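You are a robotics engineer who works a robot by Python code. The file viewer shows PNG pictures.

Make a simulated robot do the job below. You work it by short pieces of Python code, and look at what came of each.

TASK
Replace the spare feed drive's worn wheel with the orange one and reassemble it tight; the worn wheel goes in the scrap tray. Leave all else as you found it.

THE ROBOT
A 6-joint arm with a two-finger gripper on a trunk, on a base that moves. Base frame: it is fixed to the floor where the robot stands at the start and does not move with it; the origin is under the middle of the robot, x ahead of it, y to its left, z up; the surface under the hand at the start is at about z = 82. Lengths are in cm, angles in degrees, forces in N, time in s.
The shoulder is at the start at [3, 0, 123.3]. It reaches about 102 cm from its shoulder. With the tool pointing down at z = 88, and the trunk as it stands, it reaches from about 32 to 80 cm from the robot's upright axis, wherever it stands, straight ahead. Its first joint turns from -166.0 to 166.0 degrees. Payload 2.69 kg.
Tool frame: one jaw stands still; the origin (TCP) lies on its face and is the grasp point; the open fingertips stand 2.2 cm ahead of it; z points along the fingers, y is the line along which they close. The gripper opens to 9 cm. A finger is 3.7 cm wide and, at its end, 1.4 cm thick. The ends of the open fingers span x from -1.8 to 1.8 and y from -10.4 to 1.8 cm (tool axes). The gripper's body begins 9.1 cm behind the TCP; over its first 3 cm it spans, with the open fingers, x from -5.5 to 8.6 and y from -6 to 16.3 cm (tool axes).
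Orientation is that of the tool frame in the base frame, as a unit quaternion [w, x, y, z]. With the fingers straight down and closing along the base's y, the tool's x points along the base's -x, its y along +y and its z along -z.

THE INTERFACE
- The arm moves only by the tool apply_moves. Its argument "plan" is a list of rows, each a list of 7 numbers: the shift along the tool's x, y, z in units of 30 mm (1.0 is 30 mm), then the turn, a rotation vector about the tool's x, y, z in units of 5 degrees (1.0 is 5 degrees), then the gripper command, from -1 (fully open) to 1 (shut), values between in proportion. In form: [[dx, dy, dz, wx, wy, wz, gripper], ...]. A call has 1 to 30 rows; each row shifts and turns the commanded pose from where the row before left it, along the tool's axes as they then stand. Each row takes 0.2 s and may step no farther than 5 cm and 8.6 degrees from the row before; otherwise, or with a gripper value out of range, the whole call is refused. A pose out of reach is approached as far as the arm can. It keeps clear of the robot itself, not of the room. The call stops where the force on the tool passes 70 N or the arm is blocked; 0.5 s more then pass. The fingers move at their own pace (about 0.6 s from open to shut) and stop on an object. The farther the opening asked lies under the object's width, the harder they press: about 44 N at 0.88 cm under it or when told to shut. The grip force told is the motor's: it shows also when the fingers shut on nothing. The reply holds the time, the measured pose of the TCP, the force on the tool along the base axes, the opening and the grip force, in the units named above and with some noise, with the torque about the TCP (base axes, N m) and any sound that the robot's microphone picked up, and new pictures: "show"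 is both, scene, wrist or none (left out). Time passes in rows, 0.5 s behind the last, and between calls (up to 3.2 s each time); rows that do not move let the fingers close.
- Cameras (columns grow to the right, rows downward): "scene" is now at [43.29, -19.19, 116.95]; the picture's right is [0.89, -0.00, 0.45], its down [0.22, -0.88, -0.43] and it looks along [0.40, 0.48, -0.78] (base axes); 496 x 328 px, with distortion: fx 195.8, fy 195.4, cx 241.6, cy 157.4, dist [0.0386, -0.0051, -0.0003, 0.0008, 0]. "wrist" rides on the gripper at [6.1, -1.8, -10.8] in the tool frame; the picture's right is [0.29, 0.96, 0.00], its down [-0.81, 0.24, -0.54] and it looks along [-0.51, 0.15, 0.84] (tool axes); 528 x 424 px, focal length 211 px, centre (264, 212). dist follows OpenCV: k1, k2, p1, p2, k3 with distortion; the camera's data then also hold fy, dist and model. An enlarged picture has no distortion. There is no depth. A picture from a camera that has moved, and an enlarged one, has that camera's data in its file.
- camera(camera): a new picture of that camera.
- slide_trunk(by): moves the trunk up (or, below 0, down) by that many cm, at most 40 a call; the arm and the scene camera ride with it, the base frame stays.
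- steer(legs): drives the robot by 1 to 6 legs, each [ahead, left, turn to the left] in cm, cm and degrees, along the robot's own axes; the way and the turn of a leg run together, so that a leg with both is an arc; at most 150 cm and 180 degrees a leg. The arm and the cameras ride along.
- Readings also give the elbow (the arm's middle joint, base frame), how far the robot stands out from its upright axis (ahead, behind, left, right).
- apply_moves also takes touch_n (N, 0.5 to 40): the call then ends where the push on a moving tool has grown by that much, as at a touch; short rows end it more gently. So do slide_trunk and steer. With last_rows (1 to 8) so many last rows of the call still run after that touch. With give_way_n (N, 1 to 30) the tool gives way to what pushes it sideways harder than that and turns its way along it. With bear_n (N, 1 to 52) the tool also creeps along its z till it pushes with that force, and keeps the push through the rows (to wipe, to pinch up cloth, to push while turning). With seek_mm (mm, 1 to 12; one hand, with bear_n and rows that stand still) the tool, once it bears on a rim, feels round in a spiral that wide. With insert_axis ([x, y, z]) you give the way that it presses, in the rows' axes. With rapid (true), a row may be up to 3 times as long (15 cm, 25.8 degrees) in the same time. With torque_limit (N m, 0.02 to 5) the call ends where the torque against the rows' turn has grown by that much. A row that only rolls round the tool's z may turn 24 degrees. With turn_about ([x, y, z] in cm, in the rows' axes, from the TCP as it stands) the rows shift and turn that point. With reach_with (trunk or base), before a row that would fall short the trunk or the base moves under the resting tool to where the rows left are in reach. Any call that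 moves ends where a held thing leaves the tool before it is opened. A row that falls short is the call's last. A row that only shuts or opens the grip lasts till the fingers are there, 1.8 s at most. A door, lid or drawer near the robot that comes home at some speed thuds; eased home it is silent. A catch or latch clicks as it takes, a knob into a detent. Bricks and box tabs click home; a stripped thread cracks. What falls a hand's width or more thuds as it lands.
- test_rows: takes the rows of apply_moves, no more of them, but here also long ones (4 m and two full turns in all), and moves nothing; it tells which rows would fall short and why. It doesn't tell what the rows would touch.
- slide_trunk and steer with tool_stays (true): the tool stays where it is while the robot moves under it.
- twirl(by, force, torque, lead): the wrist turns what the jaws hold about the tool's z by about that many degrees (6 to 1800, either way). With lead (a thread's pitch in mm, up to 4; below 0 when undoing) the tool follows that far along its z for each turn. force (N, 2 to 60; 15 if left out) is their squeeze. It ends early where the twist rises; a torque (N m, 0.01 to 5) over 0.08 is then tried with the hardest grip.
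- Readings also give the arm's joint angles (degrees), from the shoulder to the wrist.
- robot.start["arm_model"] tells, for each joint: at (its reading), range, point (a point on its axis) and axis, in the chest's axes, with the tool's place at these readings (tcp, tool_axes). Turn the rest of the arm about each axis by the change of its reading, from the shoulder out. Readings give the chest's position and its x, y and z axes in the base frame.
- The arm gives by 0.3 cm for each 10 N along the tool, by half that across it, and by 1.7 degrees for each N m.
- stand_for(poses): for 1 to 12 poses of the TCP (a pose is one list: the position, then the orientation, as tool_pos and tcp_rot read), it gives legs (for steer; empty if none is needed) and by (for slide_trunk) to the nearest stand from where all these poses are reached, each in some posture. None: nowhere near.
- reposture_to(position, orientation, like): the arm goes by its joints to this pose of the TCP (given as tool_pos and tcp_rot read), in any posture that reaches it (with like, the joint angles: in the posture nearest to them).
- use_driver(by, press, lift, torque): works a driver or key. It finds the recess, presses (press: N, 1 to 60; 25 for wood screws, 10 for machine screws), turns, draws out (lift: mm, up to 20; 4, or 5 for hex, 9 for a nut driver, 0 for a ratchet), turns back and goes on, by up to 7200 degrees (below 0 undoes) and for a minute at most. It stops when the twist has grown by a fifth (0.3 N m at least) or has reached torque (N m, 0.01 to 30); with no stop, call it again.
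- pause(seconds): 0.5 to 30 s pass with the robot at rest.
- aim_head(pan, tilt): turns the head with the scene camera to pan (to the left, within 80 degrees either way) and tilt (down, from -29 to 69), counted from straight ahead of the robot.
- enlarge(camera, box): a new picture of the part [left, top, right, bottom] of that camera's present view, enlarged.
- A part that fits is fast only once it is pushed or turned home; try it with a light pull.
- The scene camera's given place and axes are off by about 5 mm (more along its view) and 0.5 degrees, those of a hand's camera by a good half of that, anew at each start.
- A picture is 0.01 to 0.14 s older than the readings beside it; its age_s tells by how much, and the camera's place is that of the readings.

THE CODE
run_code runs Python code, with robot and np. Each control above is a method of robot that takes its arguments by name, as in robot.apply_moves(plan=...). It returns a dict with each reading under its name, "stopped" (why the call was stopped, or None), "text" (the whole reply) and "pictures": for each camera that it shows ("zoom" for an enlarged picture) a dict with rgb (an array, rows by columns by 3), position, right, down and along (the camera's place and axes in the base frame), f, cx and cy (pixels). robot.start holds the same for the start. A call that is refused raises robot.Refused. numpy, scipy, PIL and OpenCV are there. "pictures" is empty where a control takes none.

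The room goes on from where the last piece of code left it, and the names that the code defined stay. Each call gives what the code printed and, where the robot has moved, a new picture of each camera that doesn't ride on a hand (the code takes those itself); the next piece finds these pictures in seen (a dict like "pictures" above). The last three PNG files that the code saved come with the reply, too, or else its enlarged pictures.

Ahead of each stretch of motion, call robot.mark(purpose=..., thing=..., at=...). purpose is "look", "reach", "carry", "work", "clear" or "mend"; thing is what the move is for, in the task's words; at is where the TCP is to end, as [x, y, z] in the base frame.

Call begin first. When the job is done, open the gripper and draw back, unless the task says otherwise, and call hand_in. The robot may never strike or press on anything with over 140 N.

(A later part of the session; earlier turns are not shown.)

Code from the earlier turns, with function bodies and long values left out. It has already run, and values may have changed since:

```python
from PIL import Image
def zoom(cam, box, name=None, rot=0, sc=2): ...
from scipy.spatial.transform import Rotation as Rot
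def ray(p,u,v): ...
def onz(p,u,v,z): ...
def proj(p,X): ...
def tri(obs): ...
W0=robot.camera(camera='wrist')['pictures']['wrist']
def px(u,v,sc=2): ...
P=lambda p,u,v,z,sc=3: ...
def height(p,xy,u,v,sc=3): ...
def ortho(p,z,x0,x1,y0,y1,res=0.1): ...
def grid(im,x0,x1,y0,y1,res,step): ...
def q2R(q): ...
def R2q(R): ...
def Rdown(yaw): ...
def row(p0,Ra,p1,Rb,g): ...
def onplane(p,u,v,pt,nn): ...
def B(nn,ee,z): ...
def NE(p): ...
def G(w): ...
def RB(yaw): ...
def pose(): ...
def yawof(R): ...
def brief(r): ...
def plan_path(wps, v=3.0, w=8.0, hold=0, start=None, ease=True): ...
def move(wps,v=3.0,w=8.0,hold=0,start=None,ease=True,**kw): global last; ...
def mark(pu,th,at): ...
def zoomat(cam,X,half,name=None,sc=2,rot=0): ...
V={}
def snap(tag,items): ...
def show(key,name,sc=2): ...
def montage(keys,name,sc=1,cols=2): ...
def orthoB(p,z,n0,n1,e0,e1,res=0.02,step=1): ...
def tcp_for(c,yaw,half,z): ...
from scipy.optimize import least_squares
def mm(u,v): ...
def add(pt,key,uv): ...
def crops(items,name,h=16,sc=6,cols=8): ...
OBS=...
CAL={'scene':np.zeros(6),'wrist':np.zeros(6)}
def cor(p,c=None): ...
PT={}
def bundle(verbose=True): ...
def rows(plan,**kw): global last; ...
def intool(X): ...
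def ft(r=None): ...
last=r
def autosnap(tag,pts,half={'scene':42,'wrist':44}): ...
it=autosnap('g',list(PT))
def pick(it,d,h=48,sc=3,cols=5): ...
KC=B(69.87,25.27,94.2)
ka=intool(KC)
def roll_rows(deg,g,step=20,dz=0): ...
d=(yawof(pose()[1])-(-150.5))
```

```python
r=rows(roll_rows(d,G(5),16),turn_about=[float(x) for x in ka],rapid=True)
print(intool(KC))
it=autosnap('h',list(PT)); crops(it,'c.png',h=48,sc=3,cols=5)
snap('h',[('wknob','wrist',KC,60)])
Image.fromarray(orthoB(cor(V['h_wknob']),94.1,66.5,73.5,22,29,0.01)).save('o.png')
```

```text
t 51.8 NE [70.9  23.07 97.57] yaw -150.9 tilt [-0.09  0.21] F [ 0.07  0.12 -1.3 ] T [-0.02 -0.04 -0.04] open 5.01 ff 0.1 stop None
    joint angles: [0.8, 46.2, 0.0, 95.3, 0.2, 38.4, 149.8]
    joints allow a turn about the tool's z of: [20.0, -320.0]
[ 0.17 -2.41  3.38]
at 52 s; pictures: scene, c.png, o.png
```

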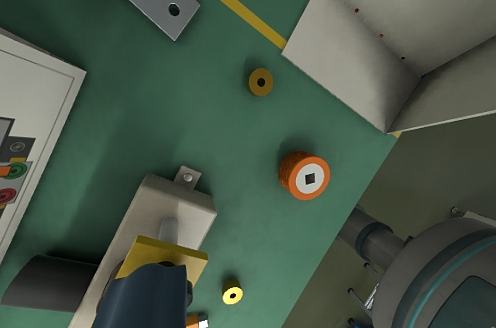

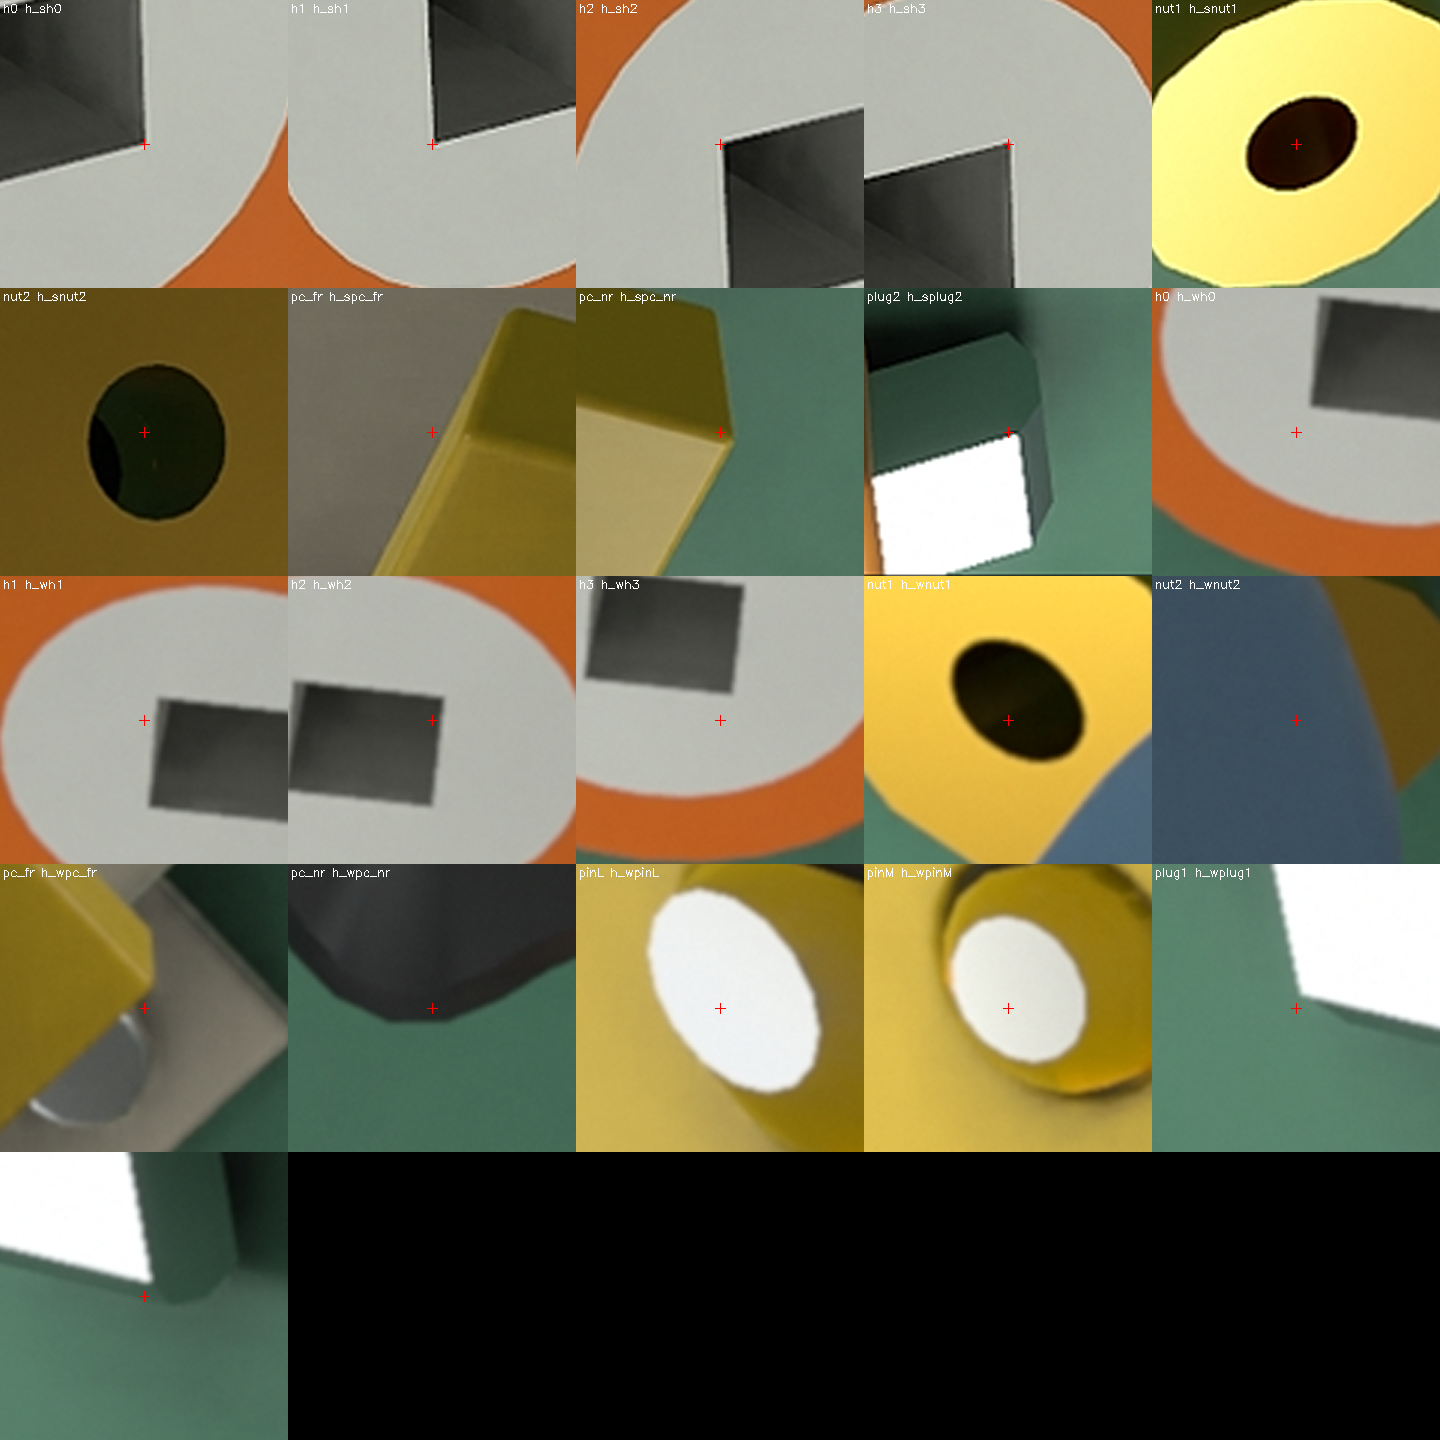

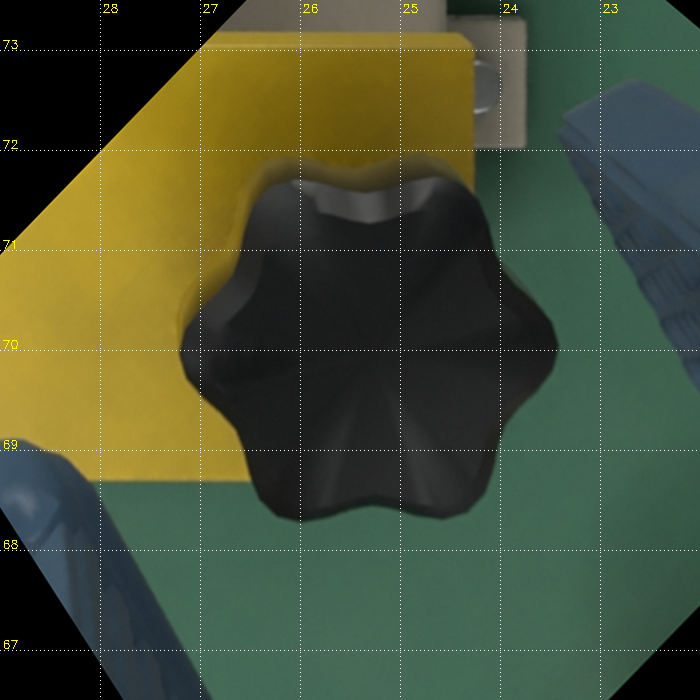

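```python
pick(it,{0:(146,143),1:(435,143),2:(723,144),3:(1009,142),4:(1302,143),5:(157,442),7:(735,441),8:(1019,433),9:(1311,406),10:(158,696),11:(445,697),12:(734,695),13:(1018,700),17:(734,990),18:(1018,989),19:(1301,994),20:(153,1284)})
bundle()
print(NE(2*PT['pinM']-PT['pinL']))
```

```text
cal [-0.43  0.16  0.75  0.19  0.29  0.21] [ 0.31 -0.18 -0.31 -0.03  0.17  0.03] sd [0.03 0.03 0.07 0.05 0.05 0.04 0.02 0.05 0.08 0.05 0.05 0.06] rms 1.7607486617295987
h0 [56.34 15.32 84.69] [0.02 0.02 0.07]
h1 [57.35 16.09 84.68] [0.02 0.02 0.07]
h2 [58.11 15.09 84.68] [0.02 0.01 0.06]
h3 [57.11 14.32 84.68] [0.02 0.01 0.06]
nut1 [57.59 33.74 83.42] [0.02 0.03 0.07]
nut2 [67.74  8.73 83.41] [0.03 0.03 0.08]
pc_fl [72.43 38.54 91.52] [0.09 0.04 0.11]
pc_fr [72.46 23.63 91.56] [0.01 0.01 0.07]
pc_nr [67.22 23.63 91.54] [0.01 0.01 0.07]
pinL [69.92 36.92 91.96] [0.03 0.02 0.08]
pinM [69.9  31.1  91.95] [0.02 0.02 0.07]
plug1 [58.16 39.76 82.63] [0.02 0.03 0.07]
plug2 [58.78 38.75 82.63] [0.02 0.03 0.06]
sh [82.2  57.11 82.75] [0.16 0.13 0.16]
  big ('pc_nr', 'c_wpc', 392.0, 122.0) [3.36 0.15]
  big ('pc_fl', 'c_wpins', 191.0, 382.5) [ 1.85 -3.08]
  big ('pinM', 'c_pins', 138.5, 237.0) [4.52 0.07]
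  big ('pinL', 'c_pins', 428.0, 43.0) [ 3.8  -0.44]
  big ('nut1', 'c_wnut1', 233.0, 134.0) [ 4.44 -0.92]
  big ('plug1', 'c_wnut1', 209.0, 337.0) [ 2.67 -0.4 ]
  big ('plug2', 'c_wnut1', 183.0, 309.0) [ 2.8  -0.14]
  big ('nut2', 'g_wnut2', 229.94952761674517, 230.0132851871805) [-1.64  5.98]
  big ('pinL', 'g_wpinL', 178.5993746590485, 274.31625116088975) [ 2.01 -2.26]
  big ('nut2', 'h_snut2', 272.041598500224, 144.77932209347355) [-2.47 -0.81]
  big ('plug2', 'h_splug2', 260.92585123734307, 276.3066463958083) [-2.72 -0.05]
  big ('h0', 'h_wh0', 253.18610709140114, 207.10809551882934) [-3.53  6.28]
  big ('h1', 'h_wh1', 256.0354798912673, 209.06109583339497) [-3.2   5.68]
  big ('h2', 'h_wh2', 252.68578876855418, 209.0760221243869) [-3.01  5.47]
  big ('h3', 'h_wh3', 254.90760465123395, 209.85553308779564) [-3.23  5.8 ]
  big ('nut1', 'h_wnut1', 253.18766292639177, 217.3671488429613) [-1.2  4.7]
  big ('pinL', 'h_wpinL', 256.26228940138657, 162.21422706599105) [-2.02  2.6 ]
  big ('pinM', 'h_wpinM', 246.62125602747162, 232.3231768711328) [-1.61  3.96]
  big ('plug1', 'h_wplug1', 257.7152461978109, 225.38338800131768) [-0.27  2.68]
  big ('plug2', 'h_wplug2', 255.42946404138365, 224.58969741301132) [-1.35  2.62]
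[69.88 25.28 91.95]
at 52 s; pictures: none, as the robot has not moved
```

```python
np.set_printoptions(precision=3,suppress=True)
for t in 'bcdefgh':
    for cam in ('scene','wrist'):
        p=V[t+'_'+cam]; tp,tR=p['tool']; print(t,cam,tR.inv().apply(p['position']-tp),tR.inv().apply(p['along']),tR.inv().apply(p['right']))
def bundle2(usef,usep):
    names=sorted({o[0] for o in OBS}); tags=sorted({o[1].split('_')[0] for o in OBS}); nt=len(tags)
    X0=[PT[nm] for nm in names]
    def f(x):
        c={'scene':x[:6],'wrist':x[6:12]}; fs={'scene':x[12:15],'wrist':x[15:18]}; D=x[18:18+6*nt].reshape(-1,6); X=x[18+6*nt:].reshape(-1,3); out=[]
        cache={}
        for p,k,u,v in OBS:
            if k not in cache:
                q=cor(V[k],c[V[k]['cam']]); a=fs[q['cam']]; q['cx']+=a[1]*q['f']*.01; q['cy']+=a[2]*q['f']*.01; q['f']*=1+a[0]*.01
                d=D[tags.index(k.split('_')[0])]; R=Rot.from_rotvec(np.radians(d[3:])); tp=q['tool'][0]
                q['position']=tp+d[:3]+R.apply(q['position']-tp)
                for a in ('right','down','along'): q[a]=R.apply(q[a])
                cache[k]=q
            q=cache[k]
            out+=list((proj(q,X[names.index(p)])[0]-[u,v])/(0.7))
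        out+=list(x[:3]/0.5)+list(x[3:6]/0.5)+list(x[6:9]/0.3)+list(x[9:12]/0.3)+list(x[12:18]/(1 if usef else 1e-3))+list((D/(np.array([.05]*3+[.15]*3) if usep else 1e-4)).ravel())
        return np.array(out)
    s=least_squares(f,np.r_[CAL['scene'],CAL['wrist'],np.zeros(6+6*nt),np.ravel(X0)],x_scale='jac',max_nfev=15)
    print(usef,usep,'rms',np.sqrt(np.mean(s.fun[:2*len(OBS)]**2))*.7,s.x[:18]); print(tags); print(s.x[18:18+6*nt].reshape(-1,6))
    return {nm:NE(s.x[18+6*nt:].reshape(-1,3)[i]) for i,nm in enumerate(names)}
o=bundle2(1,0); print(o['pinM'],o['h0']); o=bundle2(0,1); print(o['pinM'],o['h0'])
```

```text
b scene [-2.524  9.011 -6.839] [-0.248 -0.256  0.934] [-0.967  0.001 -0.256]
b wrist [  6.046  -1.822 -10.473] [-0.512  0.156  0.845] [ 0.288  0.958 -0.002]
c scene [-2.485  9.104 -7.039] [-0.249 -0.258  0.933] [-0.966 -0.001 -0.258]
c wrist [  6.164  -1.758 -10.748] [-0.515  0.153  0.844] [0.288 0.958 0.002]
d scene [-2.417  8.967 -6.916] [-0.25  -0.258  0.933] [-0.966 -0.001 -0.259]
d wrist [  6.244  -1.932 -10.616] [-0.514  0.153  0.844] [0.286 0.958 0.001]
e scene [-2.46   8.952 -6.856] [-0.249 -0.258  0.933] [-0.966 -0.002 -0.259]
e wrist [  6.166  -1.87  -10.552] [-0.515  0.153  0.844] [0.286 0.958 0.001]
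f scene [-2.419  8.838 -6.993] [-0.251 -0.256  0.934] [-0.966  0.001 -0.259]
f wrist [  6.103  -1.965 -10.733] [-0.516  0.156  0.842] [ 0.289  0.957 -0.001]
g scene [-2.563  9.041 -7.076] [-0.248 -0.258  0.934] [-0.966 -0.001 -0.257]
g wrist [  5.981  -1.767 -10.761] [-0.512  0.154  0.845] [ 0.288  0.958 -0.   ]
h scene [-2.37   9.003 -6.997] [-0.25  -0.256  0.934] [-0.966  0.001 -0.259]
h wrist [  6.188  -1.825 -10.59 ] [-0.513  0.157  0.844] [ 0.29   0.957 -0.002]
1 0 rms 1.672522645781857 [-0.424  0.173  0.732  0.155  0.341  0.201  0.295 -0.146 -0.278  0.063
  0.324  0.043 -0.093  0.099  0.087 -0.489  0.226 -0.229]
['a', 'b', 'c', 'g', 'h']
[[-0.  0.  0.  0. -0.  0.]
 [-0. -0. -0. -0.  0. -0.]
 [-0.  0.  0.  0.  0.  0.]
 [ 0. -0. -0. -0. -0. -0.]
 [-0.  0.  0.  0.  0.  0.]]
[69.888 31.096 92.012] [56.339 15.322 84.684]
0 1 rms 1.5756217934098111 [-0.396  0.225  0.512  0.226  0.36   0.149  0.272 -0.005 -0.56  -0.029
  0.277  0.021  0.     0.     0.    -0.     0.     0.   ]
['a', 'b', 'c', 'g', 'h']
[[ 0.011  0.02   0.004  0.073 -0.098 -0.007]
 [-0.009 -0.051  0.001  0.026 -0.021  0.033]
 [-0.002  0.033  0.026 -0.107  0.024 -0.001]
 [ 0.009 -0.01  -0.042 -0.019  0.09  -0.092]
 [-0.009  0.008  0.01  -0.002  0.006 -0.009]]
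[69.889 31.109 92.224] [56.349 15.316 84.921]
at 52 s; pictures: none, as the robot has not moved
```

```python
for k in V:
    if k.startswith('h_') and k[2:] in ('sh0','sh1','snut1','wh0','wh1','wpinM','wknob'): print(k,V[k]['position'],V[k]['along'],V[k]['f'],V[k]['cx'],V[k]['cy'],V[k]['age_s'])
def bundle3(usek,usep):
    names=sorted({o[0] for o in OBS}); tg=lambda k:k.split('_')[0]+V[k]['cam'][0]; tags=sorted({tg(o[1]) for o in OBS}); nt=len(tags)
    X0=[PT[nm] for nm in names]
    def f(x):
        c={'scene':x[:6],'wrist':x[6:12]}; fs={'scene':x[12:15],'wrist':x[15:18]}; D=x[18:18+6*nt].reshape(-1,6); X=x[18+6*nt:].reshape(-1,3); out=[]
        cache={}
        for p,k,u,v in OBS:
            if k not in cache:
                q=cor(V[k],c[V[k]['cam']])
                d=D[tags.index(tg(k))]; R=Rot.from_rotvec(np.radians(d[3:])); q['position']=q['position']+d[:3]
                for a in ('right','down','along'): q[a]=R.apply(q[a])
                cache[k]=q
            q=cache[k]; a=fs[q['cam']]; cc=np.array([q['cx'],q['cy']]); xy=(proj(q,X[names.index(p)])[0]-cc)/q['f']
            xy=xy*(1+a[0]*.01+a[1]*.03*(xy@xy))*[1,1+a[2]*.01]
            out+=list((xy*q['f']+cc-[u,v])/(0.7))
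        out+=list(x[:3]/0.5)+list(x[3:6]/0.5)+list(x[6:9]/0.3)+list(x[9:12]/0.3)+list(x[12:18]/(1 if usek else 1e-3))+list((D/(np.array([.05]*3+[.1]*3) if usep else 1e-4)).ravel())
        return np.array(out)
    s=least_squares(f,np.r_[CAL['scene'],CAL['wrist'],np.zeros(6+6*nt),np.ravel(X0)],x_scale='jac',max_nfev=8)
    print(usek,usep,'rms',np.sqrt(np.mean(s.fun[:2*len(OBS)]**2))*.7,s.x[:18])
    if usep:
        for t,d in zip(tags,s.x[18:18+6*nt].reshape(-1,6)): print(t,d)
    return {nm:NE(s.x[18+6*nt:].reshape(-1,3)[i]) for i,nm in enumerate(names)}
o=bundle3(1,0); print(o['pinM'],o['h0']); o=bundle3(0,1); print(o['pinM'],o['h0'])
```

```text
h_sh0 [ 74.18  -7.48 104.53] [-0.3    0.2   -0.933] 1157.0 -152.0 14.0 0.049
h_sh1 [ 74.18  -7.48 104.53] [-0.3    0.2   -0.933] 1135.0 -93.0 2.3 0.049
h_snut1 [ 74.18  -7.48 104.53] [-0.3    0.2   -0.933] 1169.8 316.5 -629.0 0.049
h_wh0 [ 80.19   4.93 108.17] [-0.467 -0.261 -0.845] 1263.5 468.0 -34.0 0.029
h_wh1 [ 80.19   4.93 108.17] [-0.467 -0.261 -0.845] 1257.5 467.0 6.0 0.029
h_wpinM [ 80.19   4.93 108.17] [-0.467 -0.261 -0.845] 1257.5 819.4 865.9 0.029
h_wknob [ 80.19   4.93 108.17] [-0.467 -0.261 -0.845] 920.5 408.2 384.7 0.029
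1 0 rms 1.5471510293778992 [-0.499  0.204  0.836  0.26   0.433  0.23   0.326 -0.208 -0.226 -0.119
  0.148  0.032  0.279 -0.207 -0.529 -0.86   0.128  0.66 ]
[69.885 31.076 91.969] [56.386 15.357 84.658]
0 1 rms 0.2660455151345404 [-0.404  0.123  0.784  0.104  0.204  0.175  0.237 -0.17  -0.278 -0.081
  0.28   0.178  0.     0.    -0.    -0.    -0.    -0.   ]
as [ 0.004  0.01   0.001  0.011 -0.028  0.028]
bs [ 0.019  0.006 -0.015  0.037 -0.057  0.019]
bw [-0.026 -0.027  0.028 -0.046  0.011  0.043]
cs [ 0.024  0.011  0.02  -0.012 -0.011  0.016]
cw [-0.028  0.003 -0.06  -0.01   0.098  0.071]
gs [ 0.024  0.005 -0.01   0.014 -0.034 -0.028]
gw [-0.006 -0.004 -0.004 -0.027  0.046 -0.068]
hs [ 0.03  -0.005 -0.002 -0.007 -0.049 -0.041]
hw [-0.042  0.002  0.04   0.011  0.073 -0.047]
[69.862 31.089 91.992] [56.357 15.344 84.63 ]
at 52 s; pictures: none, as the robot has not moved
```

```python
np.set_printoptions(precision=2,suppress=True)
CAL['scene']=np.array([-0.404,0.123,0.784,0.104,0.204,0.175]); CAL['wrist']=np.array([0.237,-0.17,-0.278,-0.081,0.28,0.178])
for nm in o: PT[nm]=B(*o[nm])
print({k:np.round(v,2) for k,v in o.items()})
def camR(p): return Rot.from_matrix(np.stack([p['right'],p['down'],p['along']],1))
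MNT={}
for cam in ('scene','wrist'):
    ps=[V[t+'_'+cam] for t in 'bcdefgh']
    MNT[cam]=(np.mean([p['tool'][1].inv().apply(p['position']-p['tool'][0]) for p in ps],0), Rot.concatenate([p['tool'][1].inv()*camR(p) for p in ps]).mean())
_pc={}
def pose():
    key=last['t']
    if key not in _pc:
        ps={c:robot.camera(camera=c)['pictures'][c] for c in MNT}
        R=Rot.concatenate([q2R(last['tcp_rot'])]+[camR(ps[c])*MNT[c][1].inv() for c in MNT]).mean()
        P=[ps[c]['position']-R.apply(MNT[c][0]) for c in MNT]
        _pc[key]=(0.4*P[0]+0.4*P[1]+0.2*np.array(last['tool_pos']),R)
    return _pc[key][0].copy(),_pc[key][1]
def brief(r):
    p,R=pose()
    F=r.get('mean force') or r['wrist_force']
    print('t',r['t'],'NE',NE(p),'yaw %.1f'%yawof(R),'tilt',np.degrees(NE(R.apply([0,0,1]))[:2]),'F',NE(r['wrist_force']),'T',NE(r['wrist_torque']),'open',r['opening'],'ff',r['finger_force'],'j7',r['joint angles'][6])
    known=('t:','tool_pos','tcp_rot','wrist_','opening','finger_force','elbow','trunk','robot x','stands','chest','head','joint')
    for l in r['text'].split('\n'):
        if not l.startswith(known): print('   ',l)
KC=2*PT['pinM']-PT['pinL']; KC[2]=94.2; print(NE(KC))
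y0=-150.5
r=move([(tcp_for(KC,y0,2.3,95.6),RB(y0),G(5)),(tcp_for(KC,y0,2.1,94.8),RB(y0),G(4.8)),(tcp_for(KC,y0,1.78,94.7),RB(y0),G(4.2))],v=1.0,touch_n=12)
print(intool(KC))
if not r['stopped']:
    r=rows([[0,0,0,0,0,0,G(3.3)],[0,0,0,0,0,0,G(2.8)],[0,0,0,0,0,0,G(2.8)]]); print(intool(KC))
```

```text
{'h0': array([56.36, 15.34, 84.63]), 'h1': array([57.37, 16.11, 84.63]), 'h2': array([58.13, 15.1 , 84.63]), 'h3': array([57.13, 14.34, 84.63]), 'nut1': array([57.62, 33.74, 83.42]), 'nut2': array([67.76,  8.75, 83.44]), 'pc_fl': array([72.43, 38.54, 91.52]), 'pc_fr': array([72.39, 23.64, 91.55]), 'pc_nr': array([67.25, 23.64, 91.5 ]), 'pinL': array([69.88, 36.88, 91.99]), 'pinM': array([69.86, 31.09, 91.99]), 'plug1': array([58.19, 39.72, 82.68]), 'plug2': array([58.81, 38.72, 82.67]), 'sh': array([82.01, 56.87, 82.92])}
[69.84 25.3  94.2 ]
t 53.5 NE [70.69 23.75 94.72] yaw -150.1 tilt [ 0.36 -0.17] F [ 2.44 -2.93  1.  ] T [-0.01 -0.    0.01] open 4.23 ff 0.0 j7 150.2
[ 0.03 -1.77  0.51]
t 55.1 NE [70.65 23.81 94.76] yaw -150.1 tilt [ 0.46 -0.32] F [ 1.1  -3.33  0.6 ] T [-0.27 -0.15  0.  ] open 3.42 ff 27.0 j7 150.6
    mean force: [1.22, -3.88, 0.94]
[ 0.03 -1.7   0.55]
at 55 s; pictures: scene
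```

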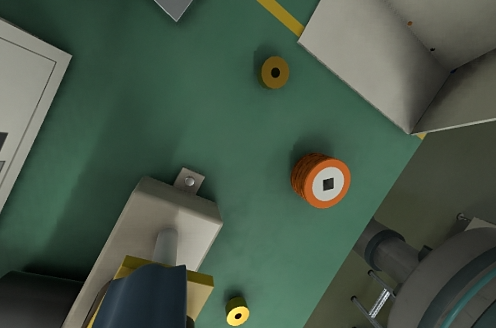

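```python
mark('work','star knob (unscrew)',tcp_for(KC,150,1.75,94.9))
snap('i',[('wknob','wrist',KC,50)])
r=rows(roll_rows(-300,G(2.8),11.5,dz=-0.15),turn_about=[0.03,-1.70,0],rapid=True,torque_limit=0.8)
print(intool(KC)); ft()
snap('j',[('wknob','wrist',KC,50)]); montage(['i_wknob','j_wknob'],'m.png')
```

```text
t 61.3 NE [68.94 23.87 94.85] yaw 150.1 tilt [-0.01 -0.19] F [-0.71  1.67 -0.5 ] T [0.   0.02 0.  ] open 3.42 ff 26.4 j7 -149.8
[ 0.07 -1.69  0.64]
tool F [-1.44 -1.09  0.49] T [-0.01 -0.02 -0.  ]
at 61 s; pictures: scene, m.png
```

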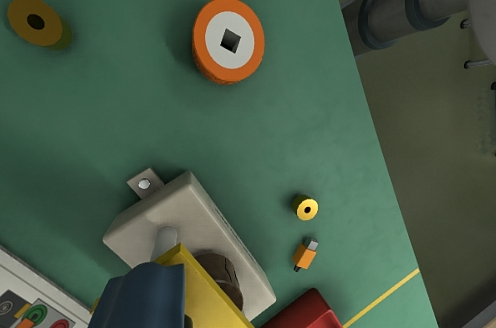

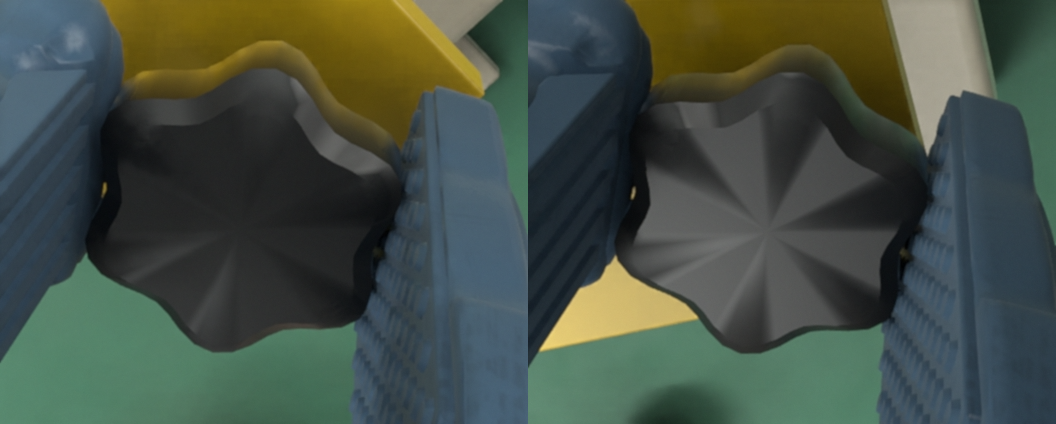

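```python
def meanF(r): 
    return np.array(r['mean force']) if r.get('mean force') is not None else np.array(r['wrist_force'])
g=G(2.8)
z0=pose()[0][2]
r=rows([[0,0,-0.15/3,0,0,0,g]]+[[0,0,0,0,0,0,g]]*2); print(meanF(r),pose()[0][2]-z0)
turned=390
def regrip(y_to,z,gg=G(2.8)):
    # open, swing back round the knob's axis, ease the fixed pad on and shut
    p,R=pose(); y_from=yawof(R); d=y_to-y_from; N=int(np.ceil(abs(d)/16)); ws=np.r_[0.33,0.67,np.ones(max(N-2,0)),0.67,0.33]; ys=y_from+d*np.cumsum(ws)/ws.sum()
    W=[(p,R,G(4.2)),(tcp_for(KC,y_from,2.1,z),RB(y_from),G(5)),(tcp_for(KC,y_from,2.4,z),RB(y_from),G(5))]+[(tcp_for(KC,y,2.4,z),RB(y),G(5)) for y in ys]
    pl=[]
    for q,Q,g in W: pl.append(row(p,R,q,Q,g)); p,R=q,Q
    r=rows(pl,rapid=True); print(' back',intool(KC))
    assert not r['stopped']
    p,R=pose(); W=[(tcp_for(KC,y_to,2.0,z),RB(y_to),G(4.6)),(tcp_for(KC,y_to,1.76,z),RB(y_to),G(4.0))]; W+=[(W[-1][0],W[-1][1],G(3.3)),(W[-1][0],W[-1][1],gg),(W[-1][0],W[-1][1],gg)]
    pl=[]
    for q,Q,g in W: pl.append(row(p,R,q,Q,g)); p,R=q,Q
    r=rows(pl); print(' grip',intool(KC)); return r
def undo_stroke():
    global turned
    z0=pose()[0][2]; ka=intool(KC); g=G(2.8)
    r=rows(roll_rows(-300,g,12.6,dz=-0.13)+[[0,0,-0.17/3,0,0,0,g]]+[[0,0,0,0,0,0,g]]*2,turn_about=[float(ka[0]),float(ka[1]),0],rapid=True,torque_limit=0.8)
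    turned+=300; print(' stroke',turned,intool(KC),meanF(r),pose()[0][2]-z0); return r
if meanF(r)[2]<-2:
    r=regrip(-150,94.8)
    if np.linalg.norm(meanF(r))<10 and abs(r['opening']-3.42)<0.1: r=undo_stroke()
```

```text
t 61.9 NE [68.93 23.87 94.85] yaw 150.0 tilt [-0.07 -0.18] F [-1.65  2.74 -5.5 ] T [ 0.03 -0.05  0.07] open 3.42 ff 26.8 j7 -149.8
    mean force: [-0.16, 3.25, -4.95]
[-0.16  3.25 -4.95] 0.004174761504671665
t 67.9 NE [71.13 23.27 94.97] yaw -150.4 tilt [0.58 0.23] F [-0.63  0.02  0.9 ] T [ 0.02 -0.01 -0.03] open 5.05 ff 0.1 j7 149.4
 back [-0.13 -2.4   0.77]
t 69.4 NE [70.69 23.86 94.95] yaw -149.9 tilt [-0.22 -0.18] F [-2.54  3.62  0.8 ] T [-0.   -0.05  0.01] open 3.42 ff 25.9 j7 150.0
    mean force: [-1.11, 4.38, 1.0]
 grip [-0.   -1.68  0.74]
t 75.3 NE [69.   23.89 95.04] yaw 150.5 tilt [-0.57  0.11] F [-1.24  3.8  -2.  ] T [ 0.26 -0.15  0.05] open 3.42 ff 25.6 j7 -150.9
    mean force: [1.09, 5.79, -3.9]
 stroke 690 [ 0.05 -1.65  0.83] [ 1.09  5.79 -3.9 ] 0.09238900068740463
at 75 s; pictures: scene
```

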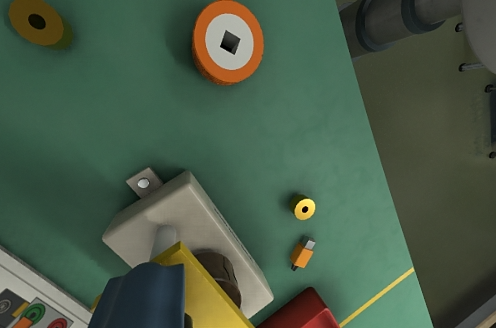

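```python
for i in range(4):
    r=regrip(-150,pose()[0][2]-0.2)
    if not (np.linalg.norm(meanF(r))<10 and abs(r['opening']-3.42)<0.1): print('check'); break
    z0=pose()[0][2]; r=undo_stroke()
    if r['stopped'] or meanF(r)[2]>-2.2 or pose()[0][2]-z0>0.2: print('maybe free'); break
snap('k',[('wknob','wrist',KC,60)]); show('k_wknob','z1.png')
```

```text
t 81.5 NE [71.11 22.91 95.01] yaw -150.5 tilt [ 0.4  -0.42] F [-0.3   0.64  0.5 ] T [-0.02  0.03  0.01] open 5.05 ff 0.0 j7 150.3
 back [ 0.07 -2.72  0.78]
t 83.1 NE [70.69 23.83 94.9 ] yaw -149.9 tilt [ 0.17 -0.09] F [-1.34  1.69  0.4 ] T [-0.14 -0.18  0.01] open 3.46 ff 27.0 j7 150.0
    mean force: [-0.19, 0.69, 0.81]
 grip [ 0.  -1.7  0.7]
t 89.0 NE [68.98 23.91 94.99] yaw 150.3 tilt [-0.42  0.11] F [ 1.83  1.9  -7.2 ] T [-0.01 -0.04 -0.04] open 3.46 ff 26.4 j7 -150.6
    mean force: [2.55, 1.82, -6.56]
 stroke 990 [ 0.07 -1.63  0.78] [ 2.55  1.82 -6.56] 0.08431071201256657
t 95.5 NE [71.12 23.17 95.12] yaw -150.1 tilt [0.37 0.31] F [ 0.84  0.67 -0.5 ] T [-0.01 -0.03  0.02] open 5.02 ff 0.0 j7 148.8
 back [-0.05 -2.48  0.93]
t 97.1 NE [70.66 23.79 94.79] yaw -150.2 tilt [ 0.12 -0.38] F [-1.15  1.75  0.  ] T [-0.15 -0.13 -0.02] open 3.44 ff 27.0 j7 150.8
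    mean force: [-0.29, 0.38, 0.93]
 grip [ 0.04 -1.72  0.58]
t 103.0 NE [68.94 23.84 95.07] yaw 150.2 tilt [-0.24 -0.18] F [-1.04  3.13 -0.2 ] T [0.04 0.   0.04] open 3.44 ff 26.6 j7 -150.1
    mean force: [-0.37, 2.2, -0.76]
 stroke 1290 [ 0.06 -1.72  0.87] [-0.37  2.2  -0.76] 0.28067198056464804
maybe free
at 103 s; pictures: scene, z1.png
```

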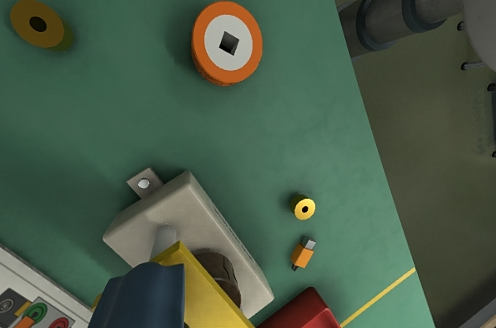

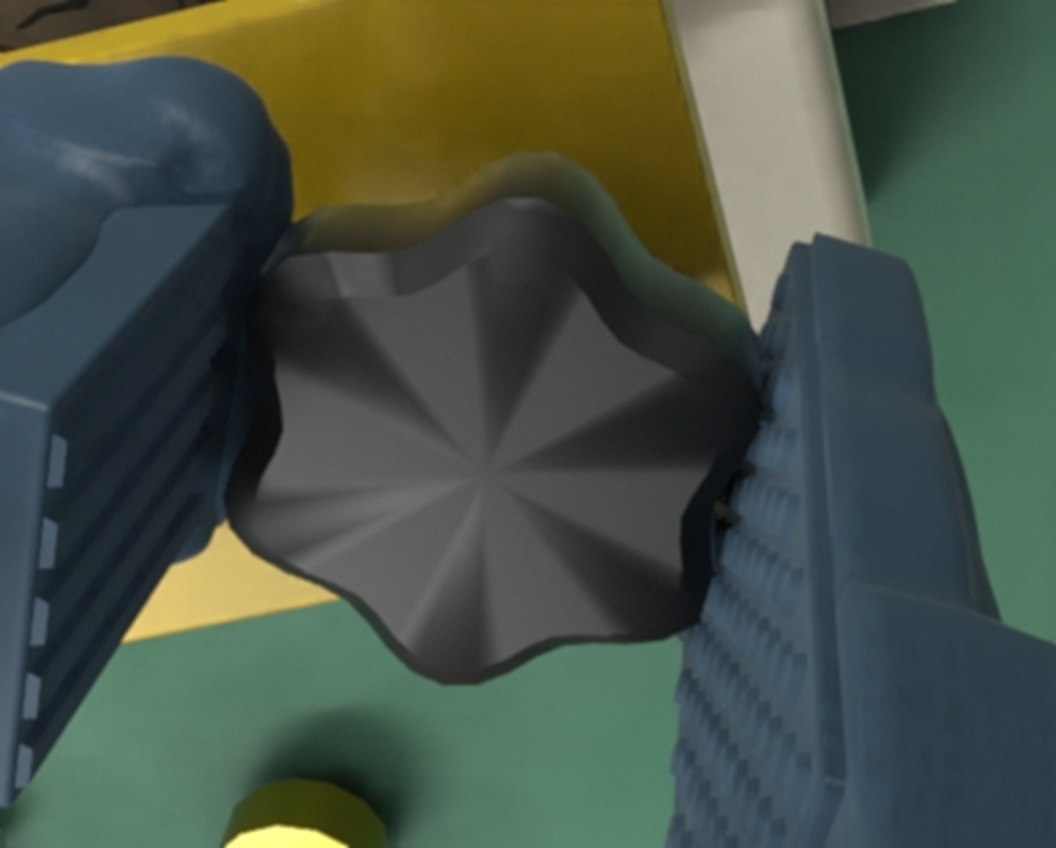

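```python
KP=B(58.5,25.5,0)
mark('carry','star knob (set aside on the bench)',tcp_for(KP,90,1.72,84.6))
g=G(2.6)
r=rows([[0,0,-0.1/3,0,0,0,g]]*2+[[0,0,-0.25/3,0,0,0,g]]*2+[[0,0,-0.45/3,0,0,0,g]]*3,touch_n=8)
if not r['stopped']:
    r=move([(tcp_for(B(67,25.4,0),135,1.72,97.8),RB(135),g),(tcp_for(B(60,25.5,0),100,1.72,96.5),RB(100),g),(tcp_for(KP,90,1.72,93),RB(90),g),(tcp_for(KP,90,1.72,85.7),RB(90),g)],v=3)
    snap('l',[]); show('l_wrist','w.png')
```

```text
t 104.8 NE [68.88 23.89 97.23] yaw 150.2 tilt [ 0.13 -0.45] F [-0.66  0.12 -0.5 ] T [ 0.    0.03 -0.01] open 3.43 ff 41.9 j7 -149.5
t 107.4 NE [56.63 25.4  85.64] yaw 90.1 tilt [-0.27  0.18] F [-0.05  0.51 -0.1 ] T [ 0.01 -0.03  0.  ] open 3.43 ff 41.7 j7 -89.3
at 107 s; pictures: scene, w.png
```

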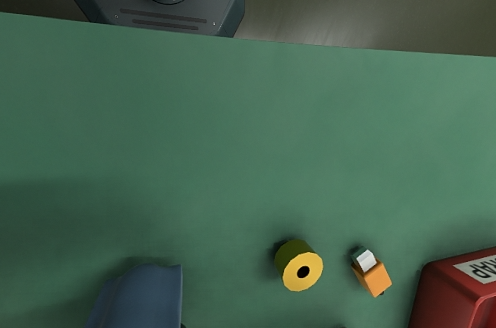

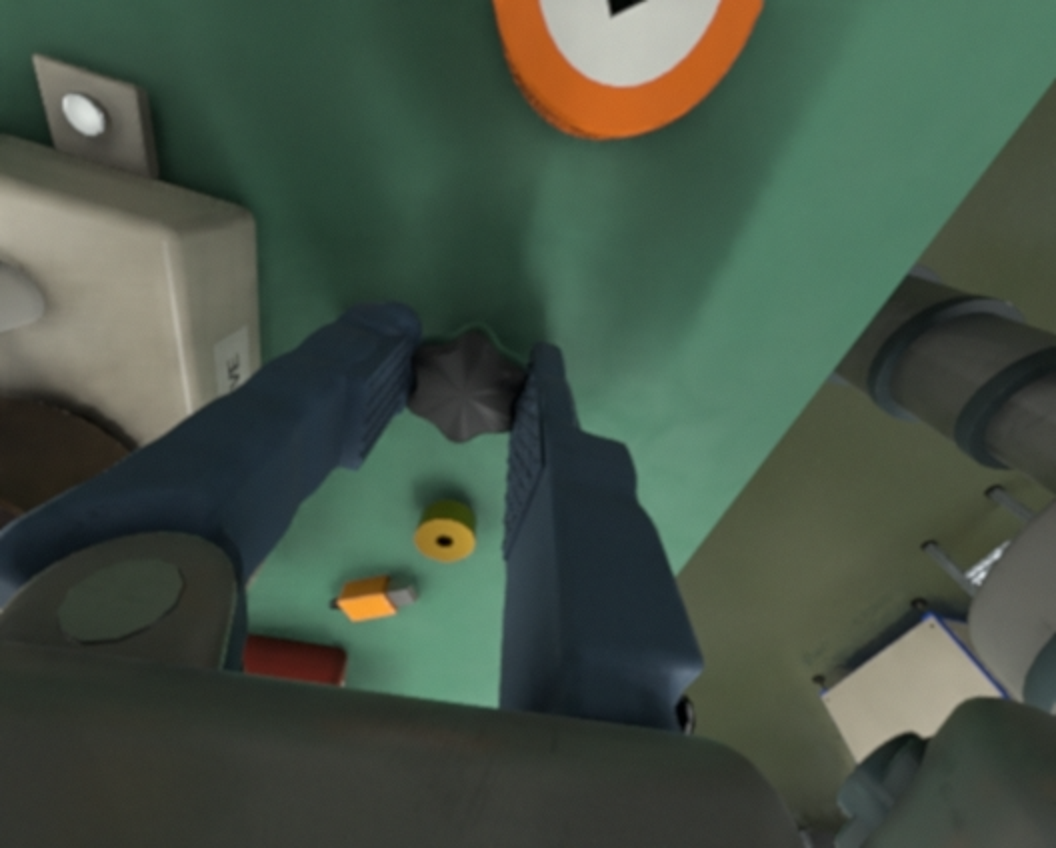

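```python
r=rows([[0,0,0.3/3,0,0,0,g]]*2+[[0,0,0.1/3,0,0,0,g]]*10,touch_n=3)
if r['stopped']:
    KSET=pose()
    mark('clear','star knob',KSET[0]+[0,0,10])
    r=rows([[0,0,0,0,0,0,G(3.5)],[0,0,0,0,0,0,G(4.2)],[0,0,0,0,0,0,G(4.6)],[0,0.35/3,0,0,0,0,G(5)],[0,0,-1/3,0,0,0,G(5)],[0,0,-2/3,0,0,0,G(5)]])
    snap('m',[('wknob','wrist',B(58.4,25.4,84.2),50)])
    PM=PT['pinM'].copy()
    mark('reach','yellow plate of the feed drive',tcp_for(PM,90,2.6,92.2))
    r=move([(B(57,26,93),RB(90),G(5.5)),(B(60,28,96),RB(90),G(6.5)),(tcp_for(PM,90,3.1,96.5),RB(90),G(6.8))],v=3)
    snap('n',[('wpl','wrist',B(69.86,29,91.5),110),('stud','wrist',B(69.86,25.3,92),44)])
    montage(['m_wknob','n_wpl','n_stud','n_wrist'],'m.png')
    Image.fromarray(np.vstack([np.hstack([orthoB(cor(V[k]),z,66,71,27,35,0.02) for k in ('a_drive','b_drive','n_wpl')]) for z in (89.0,89.4)])).save('o.png')
```

```text
t 110.1 NE [56.79 25.43 84.53] yaw 89.6 tilt [-0.19  0.12] F [0.05 0.54 1.2 ] T [ 0.01 -0.03  0.03] open 3.43 ff 41.4 j7 -88.7
    stopped in row 11: the force on the tool changed by as much as was asked; the commanded pose now lies on the row's line, as far along as the tool got
t 112.1 NE [56.34 25.44 87.39] yaw 89.6 tilt [0.1  0.13] F [-0.35  0.83  0.2 ] T [ 0.02 -0.    0.01] open 4.96 ff 0.0 j7 -88.3
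t 114.5 NE [66.81 31.38 96.54] yaw 90.0 tilt [-0.03 -0.12] F [-0.25  0.13  1.  ] T [0.   0.   0.01] open 6.77 ff 0.0 j7 -82.2
at 115 s; pictures: scene, m.png, o.png
```

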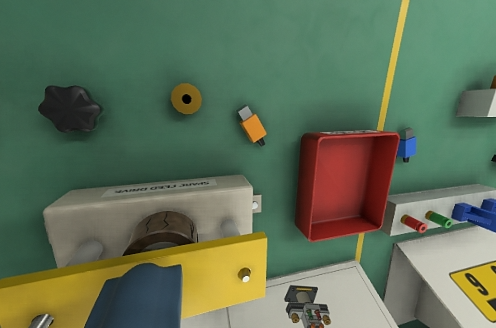

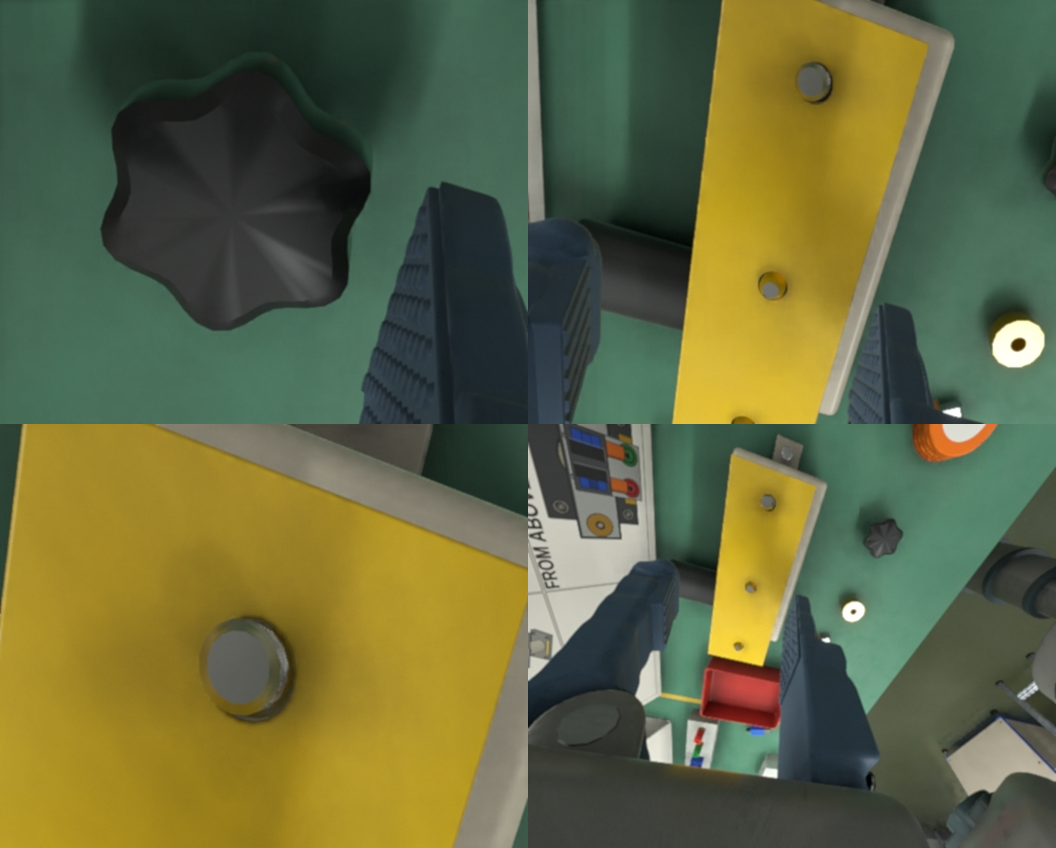

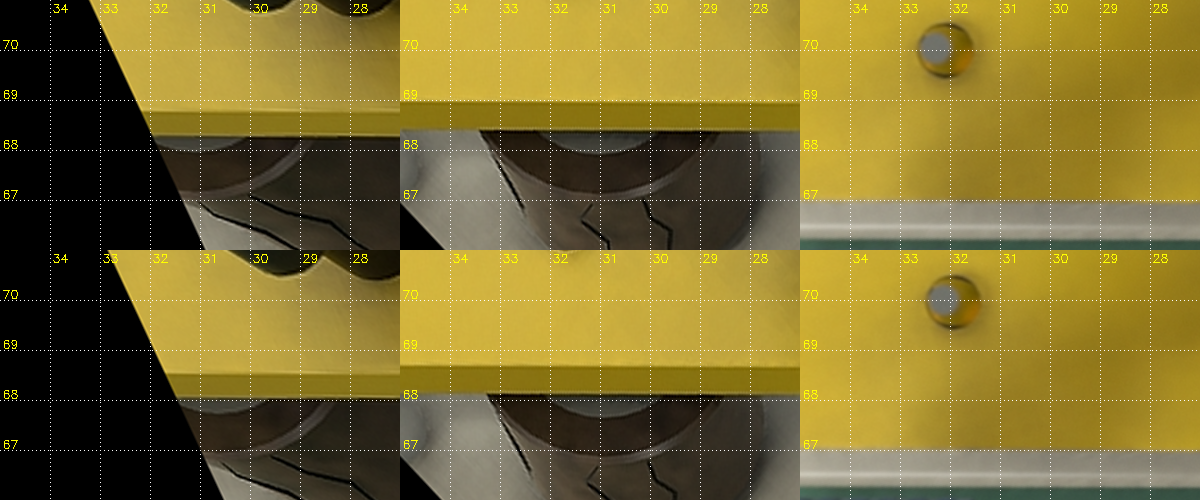

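```python
W0['cam']='wrist'; V['0_wrist']=W0
ks=['0_wrist','b_wrist','n_wrist','c_wrist','k_wrist','g_wrist']
M=Image.new('RGB',(3*600,2*720))
offs={}
for i,k in enumerate(ks):
    x0=[20,60,65,100,130,175][i]; offs[k]=(x0,120)
    a=V[k]['rgb'][120:264,x0:x0+120].astype(float); a=np.clip(255*(a/255)**0.6,0,255).astype(np.uint8)
    M.paste(Image.fromarray(a).resize((600,720),Image.BICUBIC),((i%3)*600,(i//3)*720))
M.save('m.png')
V['n_jaw']=zoom('wrist',[90,125,190,235],'z1.png')
```

```text
at 115 s; pictures: m.png, z1.png
```

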